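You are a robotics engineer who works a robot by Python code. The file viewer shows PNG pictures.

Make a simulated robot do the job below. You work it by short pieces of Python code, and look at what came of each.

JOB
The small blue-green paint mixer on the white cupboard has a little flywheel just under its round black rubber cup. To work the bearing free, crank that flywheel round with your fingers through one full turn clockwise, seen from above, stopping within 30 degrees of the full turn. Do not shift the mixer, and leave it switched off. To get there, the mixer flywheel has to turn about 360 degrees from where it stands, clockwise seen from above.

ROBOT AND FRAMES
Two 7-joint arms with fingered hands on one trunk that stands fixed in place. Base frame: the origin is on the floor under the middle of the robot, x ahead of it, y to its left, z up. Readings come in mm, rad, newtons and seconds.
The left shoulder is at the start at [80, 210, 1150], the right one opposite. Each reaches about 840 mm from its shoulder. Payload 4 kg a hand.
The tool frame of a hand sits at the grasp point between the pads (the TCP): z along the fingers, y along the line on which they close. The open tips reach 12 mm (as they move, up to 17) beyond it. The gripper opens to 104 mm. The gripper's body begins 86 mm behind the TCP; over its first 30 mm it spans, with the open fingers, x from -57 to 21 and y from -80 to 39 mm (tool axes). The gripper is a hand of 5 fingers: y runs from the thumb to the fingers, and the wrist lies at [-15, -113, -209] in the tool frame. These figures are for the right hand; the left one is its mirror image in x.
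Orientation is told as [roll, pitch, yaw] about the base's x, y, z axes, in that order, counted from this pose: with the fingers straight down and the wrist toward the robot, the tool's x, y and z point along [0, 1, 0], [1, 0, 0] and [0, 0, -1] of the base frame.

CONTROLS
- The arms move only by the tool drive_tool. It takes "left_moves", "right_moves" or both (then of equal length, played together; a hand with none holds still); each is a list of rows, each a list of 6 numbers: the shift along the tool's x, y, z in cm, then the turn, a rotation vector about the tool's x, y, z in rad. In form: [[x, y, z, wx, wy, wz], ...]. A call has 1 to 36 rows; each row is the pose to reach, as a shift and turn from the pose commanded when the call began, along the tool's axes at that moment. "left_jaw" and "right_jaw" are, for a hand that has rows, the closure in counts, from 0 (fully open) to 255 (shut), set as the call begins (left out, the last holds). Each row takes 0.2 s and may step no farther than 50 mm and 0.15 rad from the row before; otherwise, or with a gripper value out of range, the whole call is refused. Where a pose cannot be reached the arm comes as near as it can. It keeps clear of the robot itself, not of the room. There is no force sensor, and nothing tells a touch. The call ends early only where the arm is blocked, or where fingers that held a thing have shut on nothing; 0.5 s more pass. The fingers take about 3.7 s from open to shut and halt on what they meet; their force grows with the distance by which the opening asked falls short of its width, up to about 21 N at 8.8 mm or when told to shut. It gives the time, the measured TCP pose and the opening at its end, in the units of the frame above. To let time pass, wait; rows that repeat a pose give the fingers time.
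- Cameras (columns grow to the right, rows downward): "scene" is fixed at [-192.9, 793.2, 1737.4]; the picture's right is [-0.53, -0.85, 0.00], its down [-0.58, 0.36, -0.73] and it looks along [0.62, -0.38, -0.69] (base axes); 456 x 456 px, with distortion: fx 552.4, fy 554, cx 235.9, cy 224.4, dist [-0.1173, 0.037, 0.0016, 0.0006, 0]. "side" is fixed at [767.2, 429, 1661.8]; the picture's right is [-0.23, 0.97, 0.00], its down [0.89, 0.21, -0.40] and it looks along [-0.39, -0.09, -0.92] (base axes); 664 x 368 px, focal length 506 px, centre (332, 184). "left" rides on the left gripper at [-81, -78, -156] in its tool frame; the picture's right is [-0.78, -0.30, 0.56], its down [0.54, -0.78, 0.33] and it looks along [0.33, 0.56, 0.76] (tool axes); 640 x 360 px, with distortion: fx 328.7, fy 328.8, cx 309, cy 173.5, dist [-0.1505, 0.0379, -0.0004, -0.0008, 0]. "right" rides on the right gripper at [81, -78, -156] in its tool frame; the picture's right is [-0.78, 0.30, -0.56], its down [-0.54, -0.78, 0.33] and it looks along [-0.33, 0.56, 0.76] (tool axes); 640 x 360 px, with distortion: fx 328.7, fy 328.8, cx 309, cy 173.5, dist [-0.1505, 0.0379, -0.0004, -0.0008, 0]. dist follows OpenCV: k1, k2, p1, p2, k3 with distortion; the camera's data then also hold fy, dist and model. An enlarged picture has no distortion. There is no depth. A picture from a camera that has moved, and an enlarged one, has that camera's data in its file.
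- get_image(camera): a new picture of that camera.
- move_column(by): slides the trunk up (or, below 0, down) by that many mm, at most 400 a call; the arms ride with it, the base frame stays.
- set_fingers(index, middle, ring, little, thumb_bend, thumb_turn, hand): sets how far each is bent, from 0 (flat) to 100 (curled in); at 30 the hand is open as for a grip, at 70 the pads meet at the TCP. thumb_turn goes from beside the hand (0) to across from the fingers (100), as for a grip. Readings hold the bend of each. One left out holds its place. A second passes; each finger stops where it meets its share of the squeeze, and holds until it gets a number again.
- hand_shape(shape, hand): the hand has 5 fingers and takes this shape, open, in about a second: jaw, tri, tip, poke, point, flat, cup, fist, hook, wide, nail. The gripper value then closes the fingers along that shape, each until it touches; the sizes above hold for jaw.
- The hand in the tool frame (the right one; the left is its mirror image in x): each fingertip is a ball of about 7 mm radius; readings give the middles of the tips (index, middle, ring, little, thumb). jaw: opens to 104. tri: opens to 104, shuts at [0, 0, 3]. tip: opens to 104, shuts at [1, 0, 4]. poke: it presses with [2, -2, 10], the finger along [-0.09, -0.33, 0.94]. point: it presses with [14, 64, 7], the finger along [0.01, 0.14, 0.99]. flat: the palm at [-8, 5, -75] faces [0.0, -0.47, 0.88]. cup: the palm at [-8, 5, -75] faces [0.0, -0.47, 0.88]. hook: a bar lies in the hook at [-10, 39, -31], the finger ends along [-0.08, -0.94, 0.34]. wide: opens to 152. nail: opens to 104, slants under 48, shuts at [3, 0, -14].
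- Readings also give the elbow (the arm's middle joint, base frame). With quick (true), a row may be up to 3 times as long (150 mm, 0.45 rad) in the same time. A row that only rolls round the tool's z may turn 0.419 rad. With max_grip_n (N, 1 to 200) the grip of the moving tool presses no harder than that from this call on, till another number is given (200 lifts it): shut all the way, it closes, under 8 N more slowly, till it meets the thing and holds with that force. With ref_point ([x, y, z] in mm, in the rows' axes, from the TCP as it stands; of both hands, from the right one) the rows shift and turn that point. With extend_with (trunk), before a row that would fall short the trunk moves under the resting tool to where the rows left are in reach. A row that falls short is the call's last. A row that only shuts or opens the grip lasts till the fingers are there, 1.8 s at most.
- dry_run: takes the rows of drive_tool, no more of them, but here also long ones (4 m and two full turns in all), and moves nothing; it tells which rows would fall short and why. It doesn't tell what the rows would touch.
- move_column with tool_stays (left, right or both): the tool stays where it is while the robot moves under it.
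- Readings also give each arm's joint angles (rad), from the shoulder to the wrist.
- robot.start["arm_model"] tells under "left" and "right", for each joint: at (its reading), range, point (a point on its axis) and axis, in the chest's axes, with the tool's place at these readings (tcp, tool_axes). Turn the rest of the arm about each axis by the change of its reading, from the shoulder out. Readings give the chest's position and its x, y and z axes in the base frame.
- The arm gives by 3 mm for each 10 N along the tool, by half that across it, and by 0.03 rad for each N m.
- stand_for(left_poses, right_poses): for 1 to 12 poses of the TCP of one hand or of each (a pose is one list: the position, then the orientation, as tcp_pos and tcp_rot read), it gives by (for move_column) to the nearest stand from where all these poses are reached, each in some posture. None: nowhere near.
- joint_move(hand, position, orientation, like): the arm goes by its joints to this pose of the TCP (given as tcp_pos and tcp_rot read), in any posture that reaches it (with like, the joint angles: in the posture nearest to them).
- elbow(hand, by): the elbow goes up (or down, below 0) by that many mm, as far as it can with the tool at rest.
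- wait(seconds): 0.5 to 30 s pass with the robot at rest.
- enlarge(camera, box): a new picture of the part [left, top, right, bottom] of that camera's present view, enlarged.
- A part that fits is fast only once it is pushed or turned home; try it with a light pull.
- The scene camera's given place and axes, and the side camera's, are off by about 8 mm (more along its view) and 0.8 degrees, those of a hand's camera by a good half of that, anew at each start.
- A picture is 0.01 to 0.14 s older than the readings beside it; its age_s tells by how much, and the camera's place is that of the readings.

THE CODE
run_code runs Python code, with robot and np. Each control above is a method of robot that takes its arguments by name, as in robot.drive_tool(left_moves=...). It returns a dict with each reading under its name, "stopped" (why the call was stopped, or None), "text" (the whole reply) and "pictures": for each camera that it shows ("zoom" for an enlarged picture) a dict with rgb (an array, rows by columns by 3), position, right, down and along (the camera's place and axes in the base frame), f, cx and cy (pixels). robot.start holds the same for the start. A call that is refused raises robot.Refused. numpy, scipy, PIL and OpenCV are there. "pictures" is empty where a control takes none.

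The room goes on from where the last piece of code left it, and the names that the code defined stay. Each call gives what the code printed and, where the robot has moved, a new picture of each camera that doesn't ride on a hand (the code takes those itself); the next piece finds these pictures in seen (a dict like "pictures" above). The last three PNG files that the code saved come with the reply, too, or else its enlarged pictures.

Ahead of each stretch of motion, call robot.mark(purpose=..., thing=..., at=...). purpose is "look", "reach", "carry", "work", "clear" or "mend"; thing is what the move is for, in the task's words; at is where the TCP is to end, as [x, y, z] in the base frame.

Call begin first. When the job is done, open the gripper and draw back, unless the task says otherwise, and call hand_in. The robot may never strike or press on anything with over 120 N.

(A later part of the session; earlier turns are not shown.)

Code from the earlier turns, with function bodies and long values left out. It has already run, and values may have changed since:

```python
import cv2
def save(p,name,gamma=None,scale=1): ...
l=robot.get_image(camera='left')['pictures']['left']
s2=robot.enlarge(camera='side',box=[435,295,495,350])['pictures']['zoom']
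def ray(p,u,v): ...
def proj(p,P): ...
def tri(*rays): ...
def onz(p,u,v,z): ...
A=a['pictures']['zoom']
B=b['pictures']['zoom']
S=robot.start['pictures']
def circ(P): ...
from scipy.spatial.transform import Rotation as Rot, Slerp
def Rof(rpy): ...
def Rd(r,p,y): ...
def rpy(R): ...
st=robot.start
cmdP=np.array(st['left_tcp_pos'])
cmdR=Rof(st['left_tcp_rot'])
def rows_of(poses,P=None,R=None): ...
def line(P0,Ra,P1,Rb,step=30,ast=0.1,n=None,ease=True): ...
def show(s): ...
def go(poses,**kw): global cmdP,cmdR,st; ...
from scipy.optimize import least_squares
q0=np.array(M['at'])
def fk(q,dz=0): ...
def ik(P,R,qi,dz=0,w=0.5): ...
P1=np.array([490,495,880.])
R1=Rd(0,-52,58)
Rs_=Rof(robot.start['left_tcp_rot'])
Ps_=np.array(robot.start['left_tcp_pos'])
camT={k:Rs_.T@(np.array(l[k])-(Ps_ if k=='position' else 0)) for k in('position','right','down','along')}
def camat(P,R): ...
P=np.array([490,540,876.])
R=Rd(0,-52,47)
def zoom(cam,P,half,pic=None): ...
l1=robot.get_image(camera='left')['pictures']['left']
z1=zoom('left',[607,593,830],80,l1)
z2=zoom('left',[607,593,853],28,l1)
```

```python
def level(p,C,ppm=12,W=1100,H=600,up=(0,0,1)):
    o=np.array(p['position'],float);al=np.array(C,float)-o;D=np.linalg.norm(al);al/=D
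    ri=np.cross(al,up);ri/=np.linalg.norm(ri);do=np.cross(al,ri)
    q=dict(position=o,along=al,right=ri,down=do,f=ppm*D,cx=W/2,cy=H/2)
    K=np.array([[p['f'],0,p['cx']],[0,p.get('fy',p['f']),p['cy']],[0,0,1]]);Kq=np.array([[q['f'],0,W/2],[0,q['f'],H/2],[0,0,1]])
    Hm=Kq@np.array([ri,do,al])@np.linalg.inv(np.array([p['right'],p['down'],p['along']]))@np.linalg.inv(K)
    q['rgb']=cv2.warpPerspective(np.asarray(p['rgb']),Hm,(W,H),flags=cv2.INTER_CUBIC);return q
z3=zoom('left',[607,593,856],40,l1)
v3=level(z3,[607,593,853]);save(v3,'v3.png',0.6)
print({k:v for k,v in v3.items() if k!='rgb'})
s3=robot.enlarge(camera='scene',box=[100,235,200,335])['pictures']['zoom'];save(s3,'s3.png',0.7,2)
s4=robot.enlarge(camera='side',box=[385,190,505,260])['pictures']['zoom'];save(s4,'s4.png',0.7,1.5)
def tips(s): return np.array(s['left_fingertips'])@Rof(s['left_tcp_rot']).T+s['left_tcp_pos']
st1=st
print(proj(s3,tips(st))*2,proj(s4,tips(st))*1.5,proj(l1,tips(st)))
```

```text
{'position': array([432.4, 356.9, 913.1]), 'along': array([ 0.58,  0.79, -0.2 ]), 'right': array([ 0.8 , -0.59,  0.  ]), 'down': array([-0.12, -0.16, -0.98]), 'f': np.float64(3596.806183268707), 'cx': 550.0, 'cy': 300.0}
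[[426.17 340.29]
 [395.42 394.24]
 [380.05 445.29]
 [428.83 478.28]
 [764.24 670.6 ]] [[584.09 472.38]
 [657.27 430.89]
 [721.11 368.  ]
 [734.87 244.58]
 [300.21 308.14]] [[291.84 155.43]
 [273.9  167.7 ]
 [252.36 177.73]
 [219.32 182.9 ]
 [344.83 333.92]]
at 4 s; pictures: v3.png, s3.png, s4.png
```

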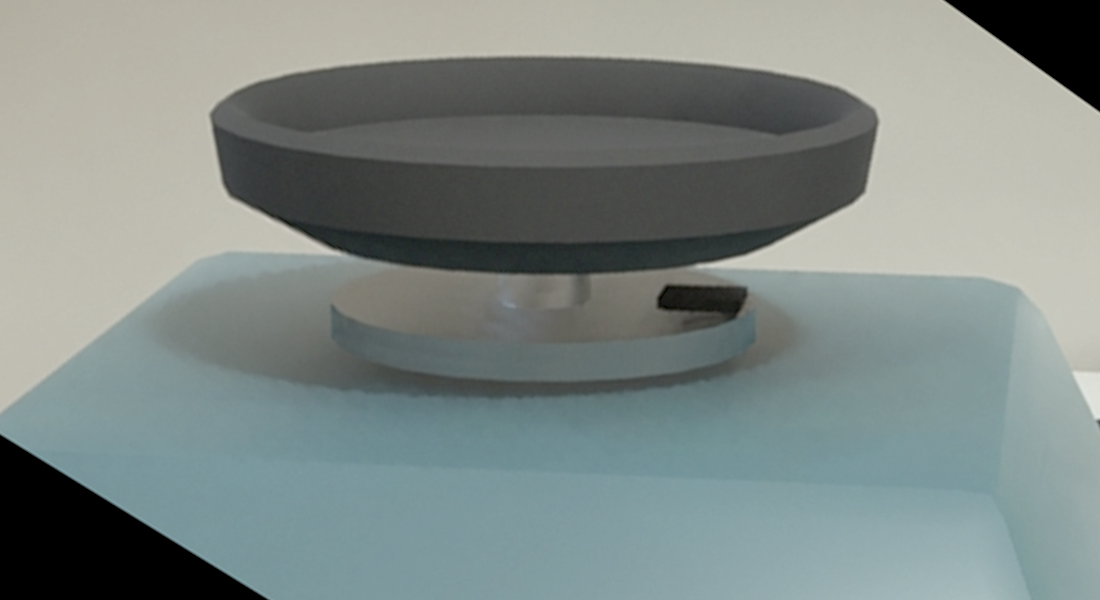

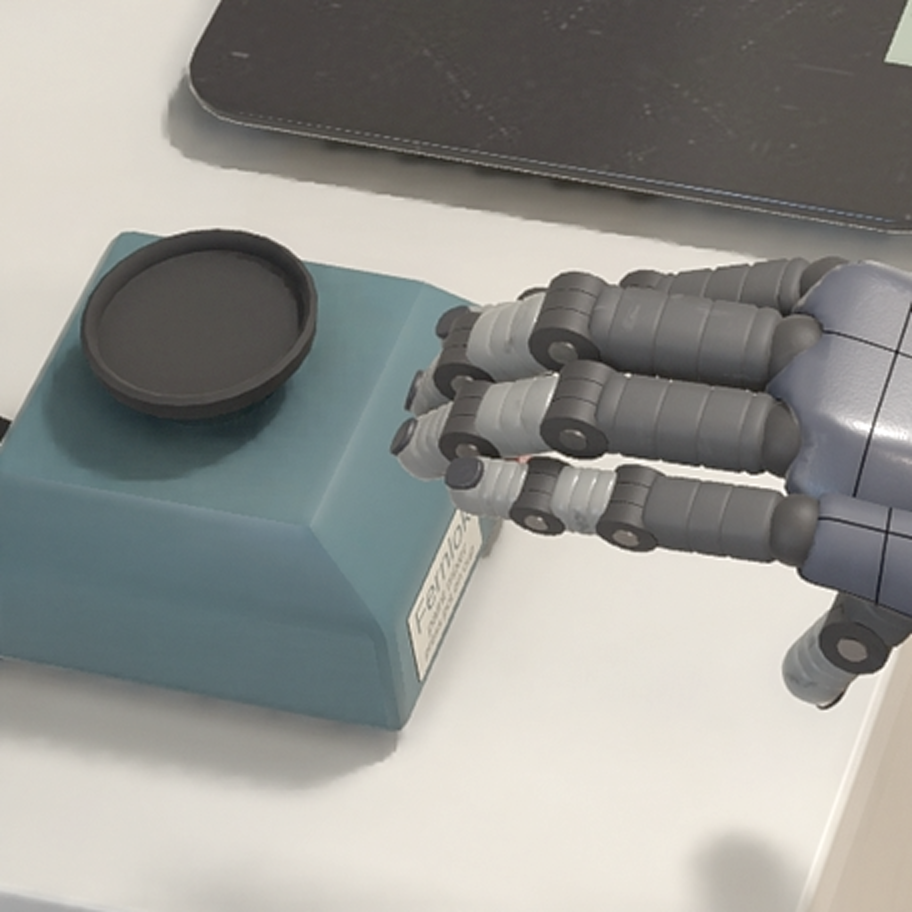

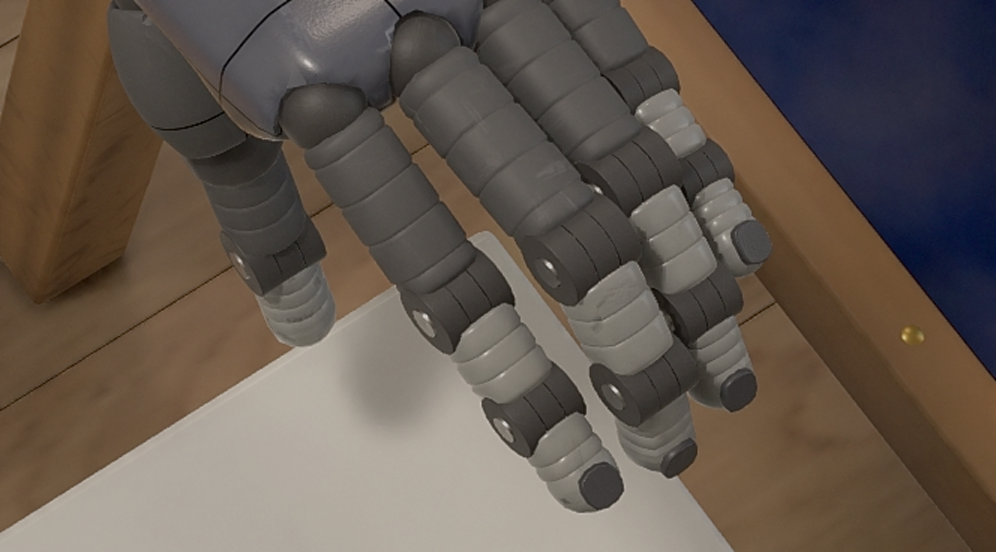

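```python
sA=robot.enlarge(camera='scene',box=[106,256,138,288])['pictures']['zoom']
vA=level(sA,[605.2,587.8,856],ppm=14,W=1000,H=800)
im=np.clip((vA['rgb'].astype(float)-20)*3.0,0,255).astype(np.uint8);save(im,'vA.png')
vB=level(s2,[608.9,598.5,856],ppm=12,W=1000,H=900)
im=np.clip((vB['rgb'].astype(float)-10)*3.0,0,255).astype(np.uint8);save(im,'vB.png')
v4=level(z2,[607,593,853],ppm=26,W=1200,H=500);save(v4,'v4.png',0.6)
```

```text
at 4 s; pictures: vA.png, vB.png, v4.png
```

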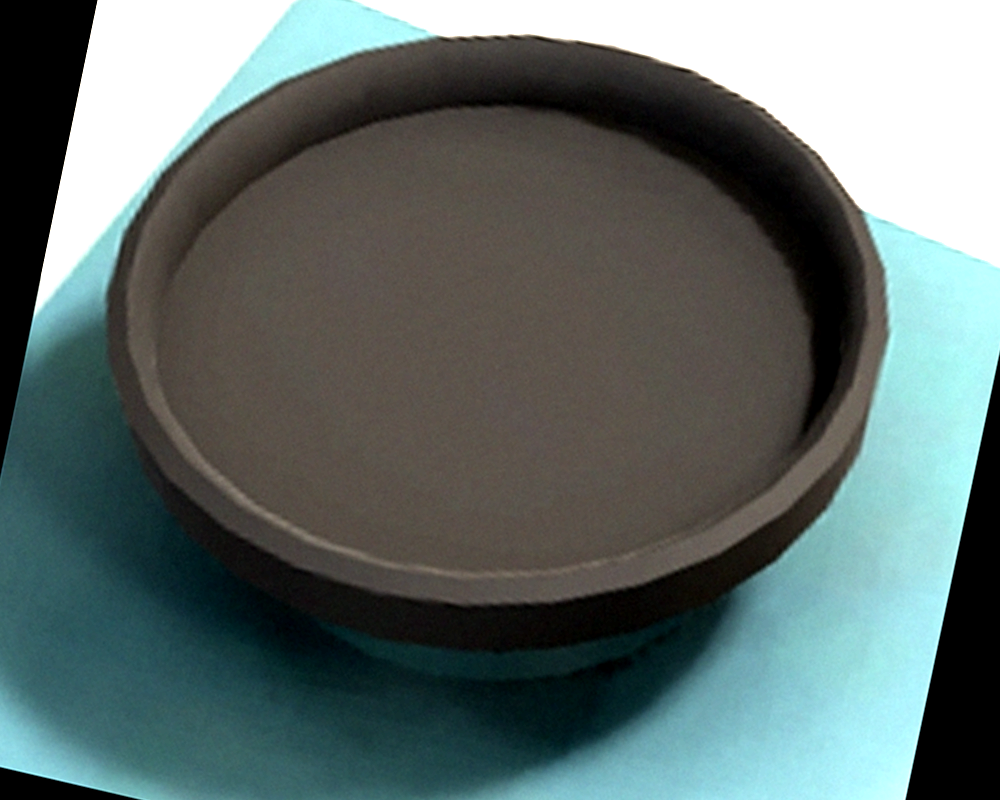

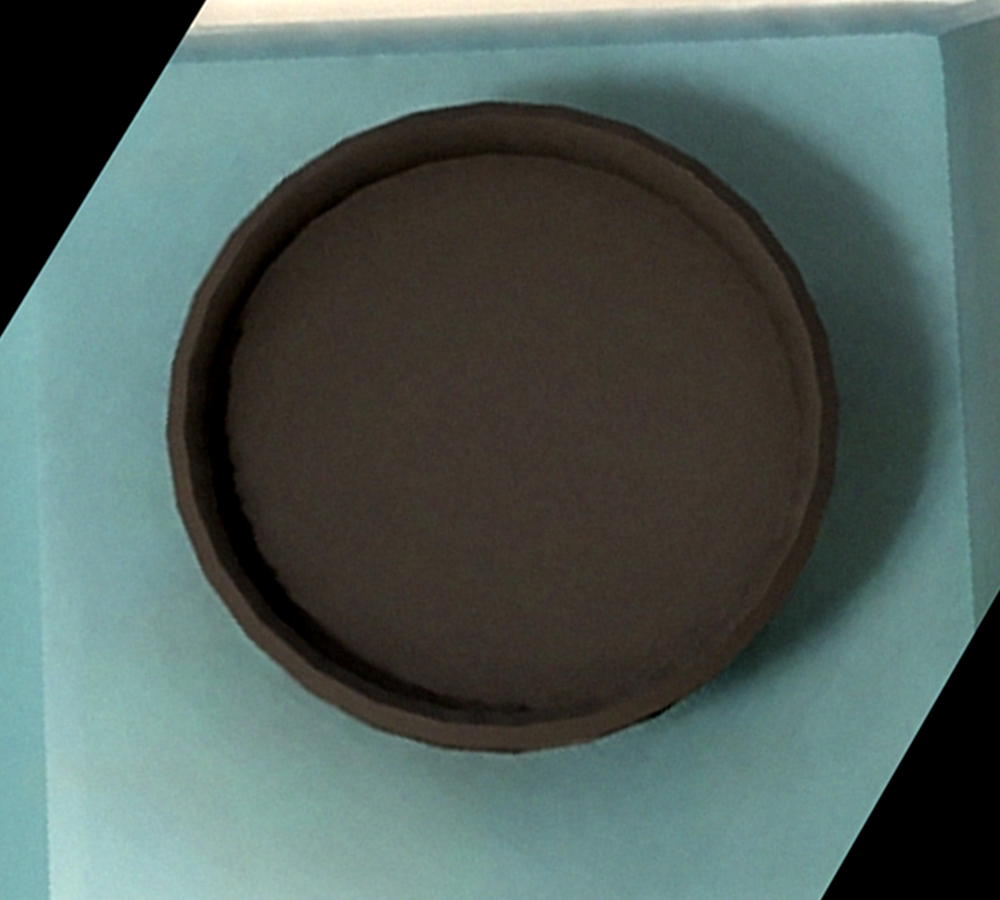

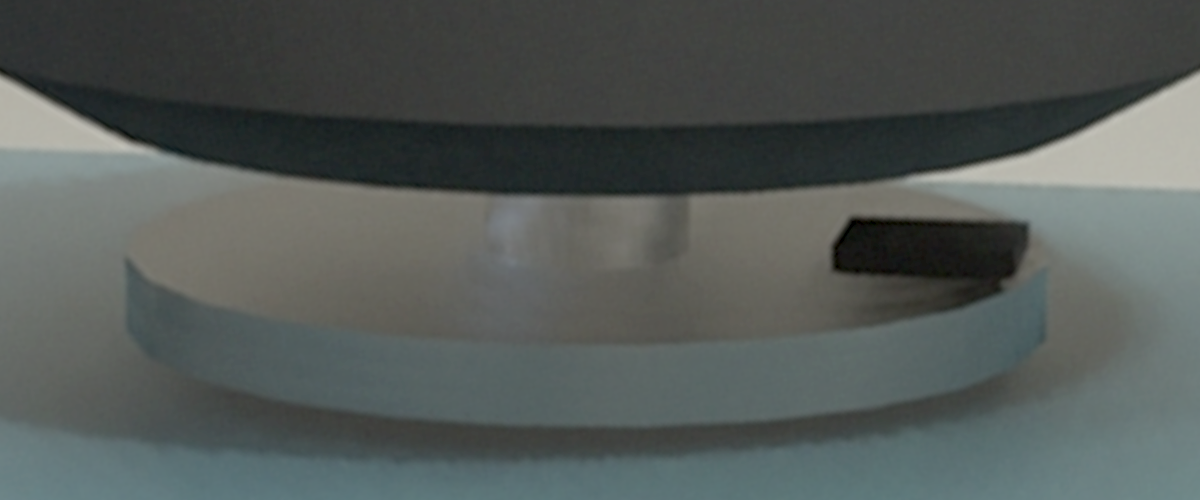

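```python
T=tips(st)
f1=zoom('left',T[:3].mean(0),32,l1);save(f1,'f1.png',0.7,2)
f2=zoom('side',T[:4].mean(0),24,S['side']);save(f2,'f2.png',0.7,2)
f3=zoom('scene',T[2:4].mean(0)+[-12,-12,5],20,S['scene']);save(f3,'f3.png',0.7,2.5)
for f,k in((f1,2),(f2,2),(f3,2.5)):
    print(f['f']*k/((T-f['position'])@f['along']),proj(f,T)*k)
```

```text
[16.33 15.84 15.62 16.42 22.82] [[ 865.7   230.92]
 [ 666.99  366.42]
 [ 427.07  477.55]
 [  53.84  535.63]
 [1467.99 2273.81]]
[10.13 10.09 10.07 10.07  8.86] [[487.2  549.64]
 [628.86 469.32]
 [752.43 347.58]
 [779.06 108.69]
 [-62.28 231.72]]
[14.27 14.43 14.63 14.9  13.66] [[ 408.6   188.59]
 [ 312.41  357.32]
 [ 264.36  516.97]
 [ 416.91  620.16]
 [1465.97 1221.67]]
at 4 s; pictures: f1.png, f2.png, f3.png
```

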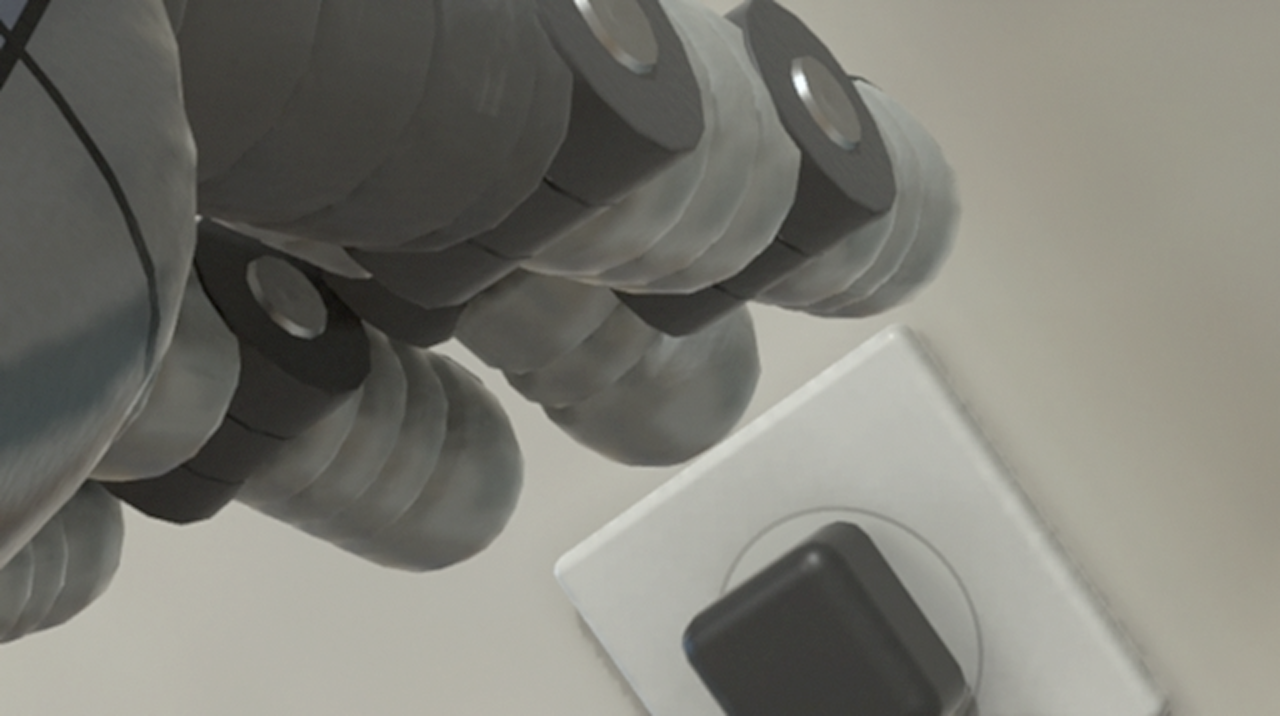

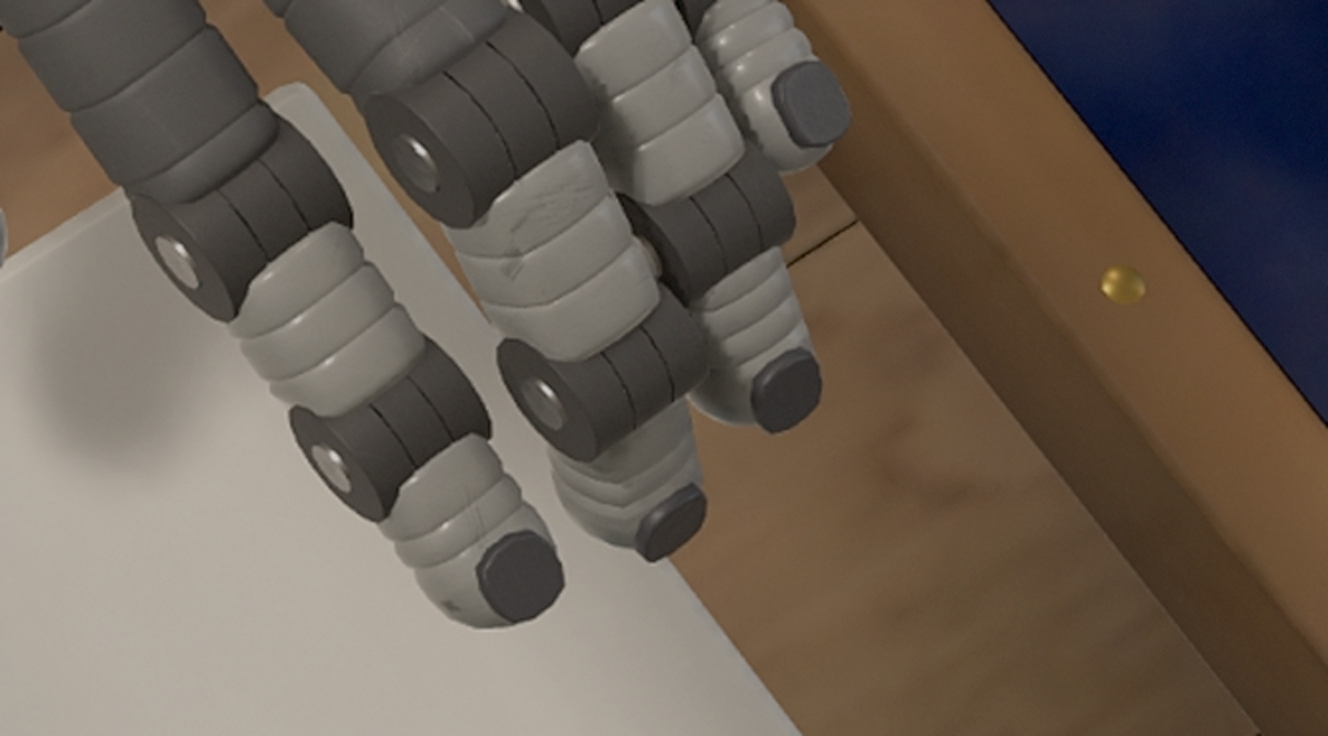

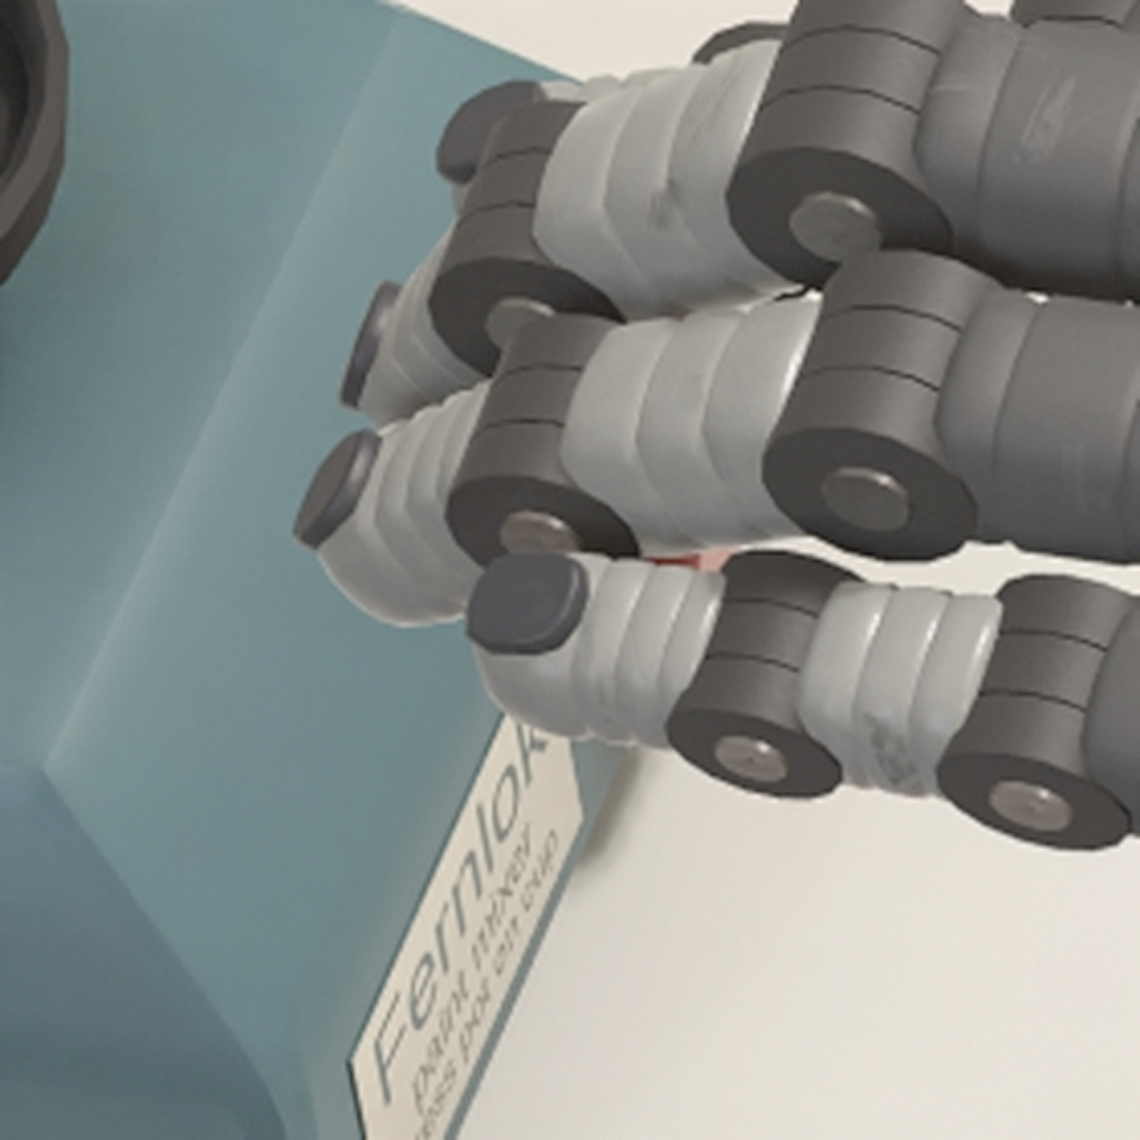

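```python
def adj(p,e,base):
    Bm=np.array([base['right'],base['down'],base['along']]).T
    Rr=Rot.from_rotvec(Bm@e[3:]).as_matrix();q=dict(p)
    q['position']=np.array(p['position'])+Bm@e[:3]
    for k in('right','down','along'): q[k]=Rr@np.array(p[k])
    return q
th=np.linspace(0,2*np.pi,181)
def ring(X,Y,z,r): return np.c_[X+r*np.cos(th),Y+r*np.sin(th),z+0*th]
def dcurve(uv,pts):
    out=[]
    a_,b_=uv[:-1],uv[1:];d=b_-a_
    for p in pts:
        t=np.clip(((p-a_)*d).sum(1)/(d*d).sum(1),0,1);e=p-a_-t[:,None]*d;n=np.linalg.norm(e,axis=1);i=n.argmin()
        out.append(n[i]*np.sign(d[i,0]*e[i,1]-d[i,1]*e[i,0]))
    return np.array(out)
rimA=np.array([(107,320),(122,235),(220,120),(400,42),(520,36),(690,70),(810,145),(878,250),(888,335),(850,440),(760,527),(600,590),(480,604),(310,575),(170,478)],float)
rimB=np.array([(166,430),(195,290),(290,175),(490,101),(640,128),(755,208),(825,335),(838,440),(800,575),(700,690),(515,752),(360,715),(230,615)],float)
rim3=np.array([(211,118),(878,120),(545,56),(545,166),(350,68),(740,68),(350,154),(740,155)],float)
fwt=np.array([(126,258),(1046,268),(585,344),(300,322),(880,323)],float);fwb=np.array([(126,333),(1046,340),(585,427),(300,405),(880,405)],float)
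fwA=np.array([(497,680),(400,668),(600,664),(340,640)],float)
low3=np.array([(223,188),(865,190),(545,242),(350,230),(740,231)],float)
def res(x):
    es,ed,eh=x[:6],x[6:12],x[12:18];X,Y,zc,rc,fx,fy,zt,zb,rf,z0,zl,rl=x[18:30];cs=x[30:].reshape(-1,2)
    sc=lambda p:adj(p,es,S['scene']);sd=lambda p:adj(p,ed,S['side']);hd=lambda p:adj(p,eh,l1)
    o=[es[:3]/[5,5,8],es[3:]/.008,ed[:3]/[5,5,8],ed[3:]/.008,eh[:3]/[3,3,4],eh[3:]/.005]
    o+=[(proj(hd(f1),T[:3])*2-[(848,207),(652,358),(420,466)]).ravel()/16/.6]
    o+=[(proj(sd(f2),T[:4])*2-[(485,558),(630,480),(752,360),(787,110)]).ravel()/10/.7,(proj(sd(s4),T[4])*1.5-[301,314]).ravel()/5/.7]
    o+=[(proj(sc(f3),T[2:4])*2.5-[(410,530),(570,648)]).ravel()/14.7/.7,(proj(sc(s3),T[4])*2-[813,676]).ravel()/4.4/.7]
    c=ring(X,Y,zc,rc)
    o+=[dcurve(proj(sc(vA),c),rimA)/14/.2,dcurve(proj(sd(vB),c),rimB)/12/.2,dcurve(proj(hd(v3),c),rim3)/12/.12]
    o+=[dcurve(proj(hd(v4),ring(fx,fy,zt,rf)),fwt)/26/.1,dcurve(proj(hd(v4),ring(fx,fy,zb,rf)),fwb)/26/.1,dcurve(proj(sc(vA),ring(fx,fy,zb,rf)),fwA)/14/.25,dcurve(proj(hd(v3),ring(X,Y,zl,rl)),low3)/12/.15]
    C=np.c_[cs,np.full(len(cs),z0)]
    o+=[(proj(sc(A),C[0])-[348,120]).ravel()/2.6/.6,(proj(sd(s2),C[0])*1.5-[103,200]).ravel()/6.5/.4,(proj(hd(v3),C[0])-[995,492]).ravel()/12/.2]
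    o+=[(proj(sd(B),C[1])-[333,333]).ravel()/2.4/.6,(proj(hd(v3),C[1])-[1016,288]).ravel()/12/.4]
    return np.concatenate(o)
x0=np.r_[np.zeros(18),608,598,867,28,608,598,851,848,18,847,861,27,609,544,663,598]
sol=least_squares(res,x0,x_scale=np.r_[([1]*3+[.002]*3)*3,np.ones(16)]);xs=sol.x
print(xs[:18].reshape(3,6)*[1,1,1,57,57,57]);print(xs[18:],np.abs(sol.fun).max(),sol.cost)
print(np.sqrt(np.diag(np.linalg.inv(sol.jac.T@sol.jac)))[18:30])
```

```text
[[-1.82 -4.27  4.63 -0.21 -0.46  0.06]
 [ 0.96 -0.16  0.37  0.04 -0.07 -0.04]
 [-0.87 -1.07  4.97 -0.4   0.32 -0.09]]
[608.78 597.7  868.    27.69 608.92 597.78 851.96 848.89  17.87 846.86
 861.82  26.57 609.11 543.39 663.03 597.7 ] 1.7615324073930936 20.933015893477034
[0.59 0.53 0.44 0.12 0.65 0.63 0.49 0.5  0.12 0.55 0.45 0.18]
at 4 s; pictures: none, as the robot has not moved
```

```python
C=np.array([608.9,597.75]);Z0=846.9
sc=lambda p:adj(p,xs[:6],S['scene']);sd=lambda p:adj(p,xs[6:12],S['side'])
def hd(p,base=None): return adj(p,xs[12:18],base or p)
robot.mark(purpose='reach',thing='mixer flywheel',at=[490,540,876])
st=robot.set_fingers(hand='left',index=3,middle=3,ring=3,little=42,thumb_turn=78);show(st)
T=tips(st)
l2=robot.get_image(camera='left')['pictures']['left'];save(l2,'l2.png',0.8,1.5)
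f3=sc(zoom('scene',T[3]+[-30,-30,5],36,S['scene']));save(f3,'f3.png',0.7,2.5)
f1=hd(zoom('left',T[3],32,l2));save(f1,'f1.png',0.7,2)
print(proj(f3,T[3])*2.5,proj(f1,T[3])*2)
```

```text
{'stopped': None, 'time': 5.1, 'left_tcp_pos': [489.3, 538.8, 879.2], 'left_tcp_rot': [0.001, -0.91, 0.82], 'left_finger_gap': 115.2, 'left_shape': 'fingers', 'left_bend': [24.0, 10.0, 4.0, 42.0, 15.0, 79.0], 'left_fingertips': [[-9.1, 67.5, -2.1], [11.8, 93.2, -9.5], [32.0, 94.2, -20.3], [43.3, 45.5, -12.7], [-33.2, -61.1, -3.6]], 'left_joint angles': [-1.583, -0.096, 2.126, 1.681, -0.955, -0.335, 1.016], 'left_elbow': [63.7, 227.3, 851.3], 'chest position': [1.1, 1.6, 1150.1]}
[[324.77 544.49]] [[631.05 353.07]]
at 5 s; pictures: scene, side, l2.png, f3.png, f1.png
```

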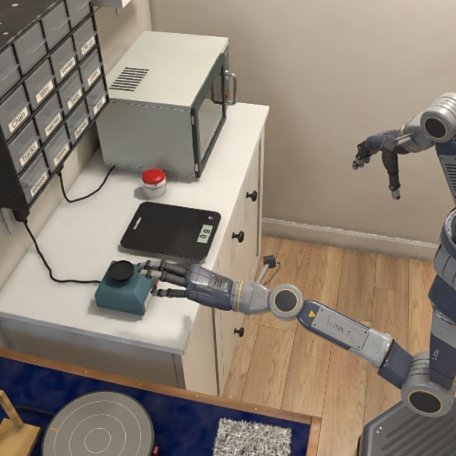

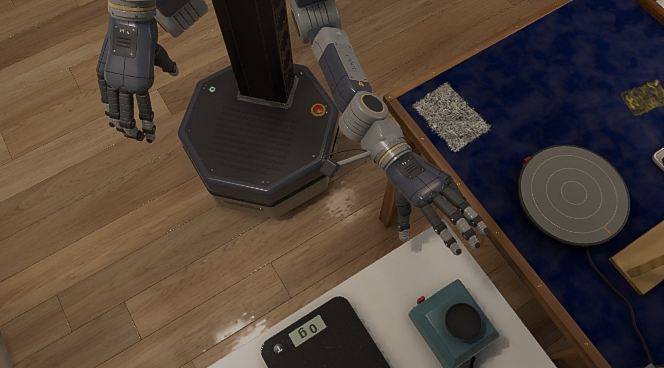

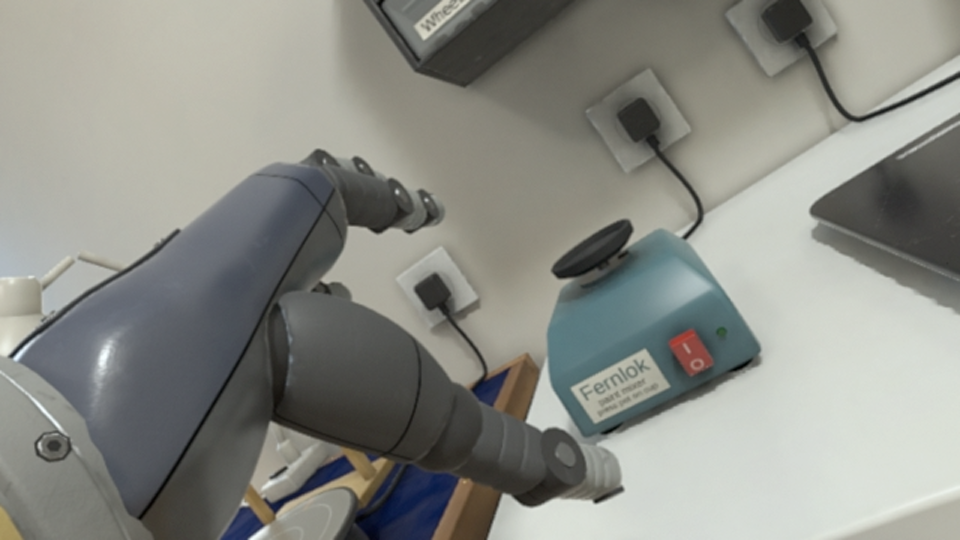

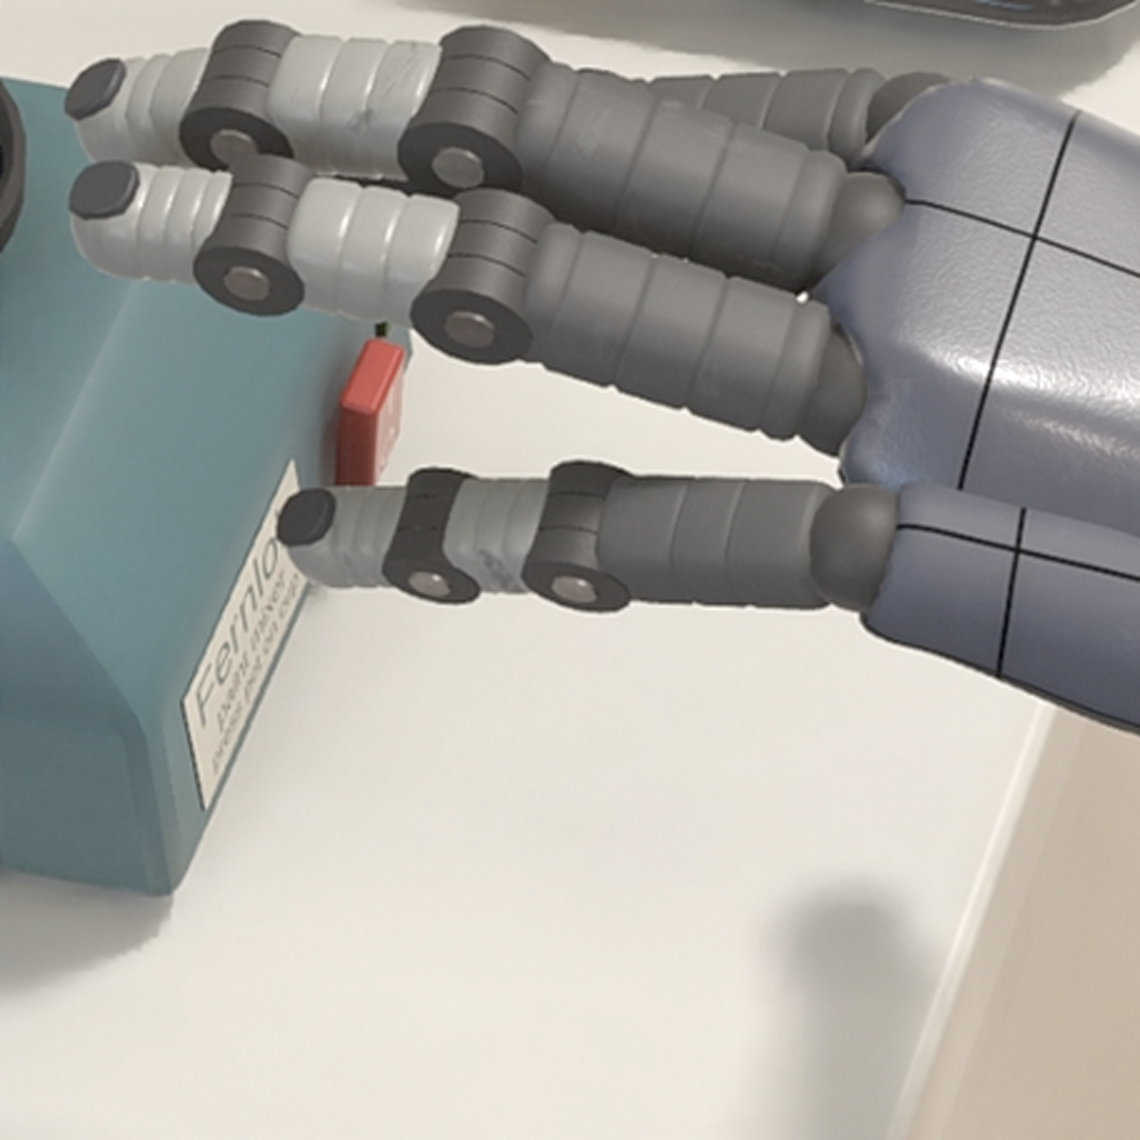

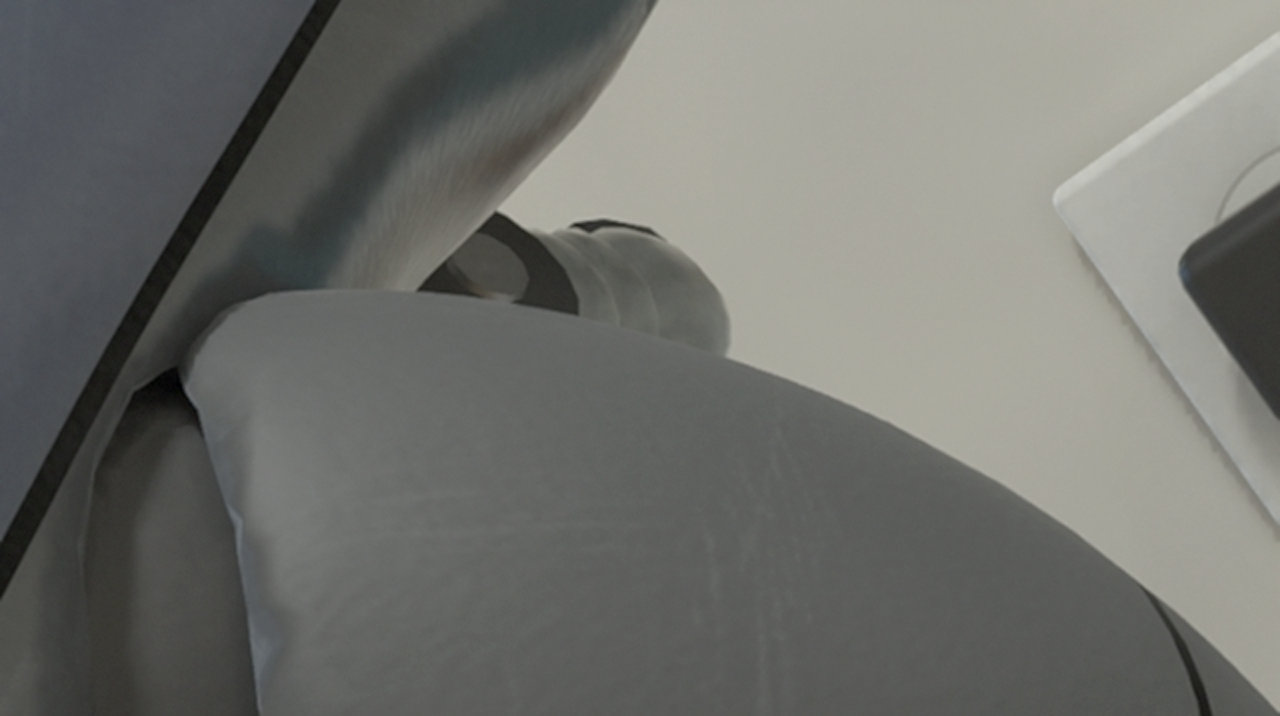

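```python
g=robot.get_image(camera='left');print(g['text'])
f2=sd(zoom('side',T[3]+[-15,-15,0],50,S['side']));save(f2,'f2.png',0.7,2)
Rn=Rof(st['left_tcp_rot']);Pn=np.array(st['left_tcp_pos'])
def ontoolx(p,u,v,x):
    o,d=ray(p,u,v);o=Rn.T@(o-Pn);d=Rn.T@d;return o+d*(x-o[0])/d[0]
print('tip',ontoolx(f3,328/2.5,541/2.5,43.2))
for nm,u,v,xx in(('dip',430,580,(48,50,52)),('pip',576,587,(46,48,50)),('mcp',858,547,(32,35,38))):
    print(nm,[ontoolx(f3,u/2.5,v/2.5,x) for x in xx])
print(proj(f2,T)*2)
```

```text
taken
tip [ 43.2   45.77 -13.44]
dip [array([ 48.  ,  38.29, -26.09]), array([ 50.  ,  39.81, -28.41]), array([ 52.  ,  41.33, -30.73])]
pip [array([ 46.  ,  27.83, -40.41]), array([ 48.  ,  29.38, -42.68]), array([ 50.  ,  30.93, -44.94])]
mcp [array([ 32.  ,   7.33, -63.89]), array([ 35. ,   9.7, -67.1]), array([ 38.  ,  12.06, -70.31])]
[[611.77 654.78]
 [755.75 603.41]
 [818.87 504.85]
 [728.57 449.86]
 [213.65 551.07]]
at 5 s; pictures: f2.png
```

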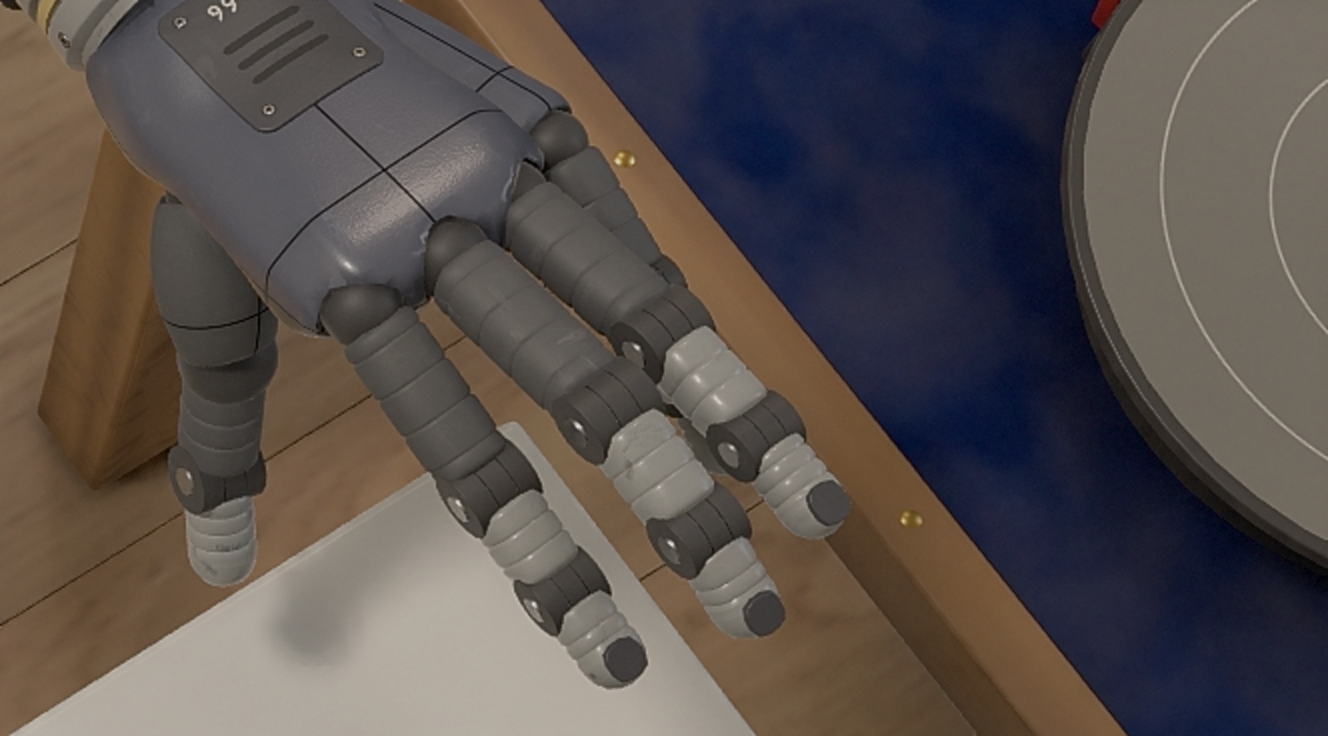

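```python
X,e=tri(ray(f2,558/2,140/2),ray(f3,858/2.5,547/2.5));MCP=Rn.T@(X-Pn);print('mcp',MCP,e)
st=robot.set_fingers(hand='left',index=0,middle=0,ring=0,little=36,thumb_bend=28,thumb_turn=100);show(st)
T=tips(st)
l2=robot.get_image(camera='left')['pictures']['left'];save(l2,'l2.png',0.8,1.5)
f3=sc(zoom('scene',T[3]+[-30,-30,5],36,S['scene']));save(f3,'f3.png',0.7,2.5)
f1=hd(zoom('left',T[3],32,l2));save(f1,'f1.png',0.7,2)
print(proj(f3,T[3])*2.5,proj(f1,T[3])*2)
```

```text
mcp [ 48.27  20.11 -81.51] [np.float64(0.17247440531246613), np.float64(0.1724744053126081)]
{'stopped': None, 'time': 6.4, 'left_tcp_pos': [489.3, 538.8, 879.2], 'left_tcp_rot': [0.0, -0.907, 0.82], 'left_finger_gap': 117.2, 'left_shape': 'fingers', 'left_bend': [20.0, 2.0, 0.0, 37.0, 20.0, 100.0], 'left_fingertips': [[-9.3, 71.5, -2.8], [11.0, 103.7, -16.2], [33.2, 98.7, -24.2], [43.1, 52.0, -16.2], [-0.3, -60.8, 1.3]], 'left_joint angles': [-1.583, -0.096, 2.126, 1.681, -0.955, -0.335, 1.016], 'left_elbow': [63.7, 227.3, 851.3], 'chest position': [1.2, 1.6, 1150.1]}
[[322.69 534.6 ]] [[630.85 347.43]]
at 6 s; pictures: scene, side, l2.png, f3.png, f1.png
```

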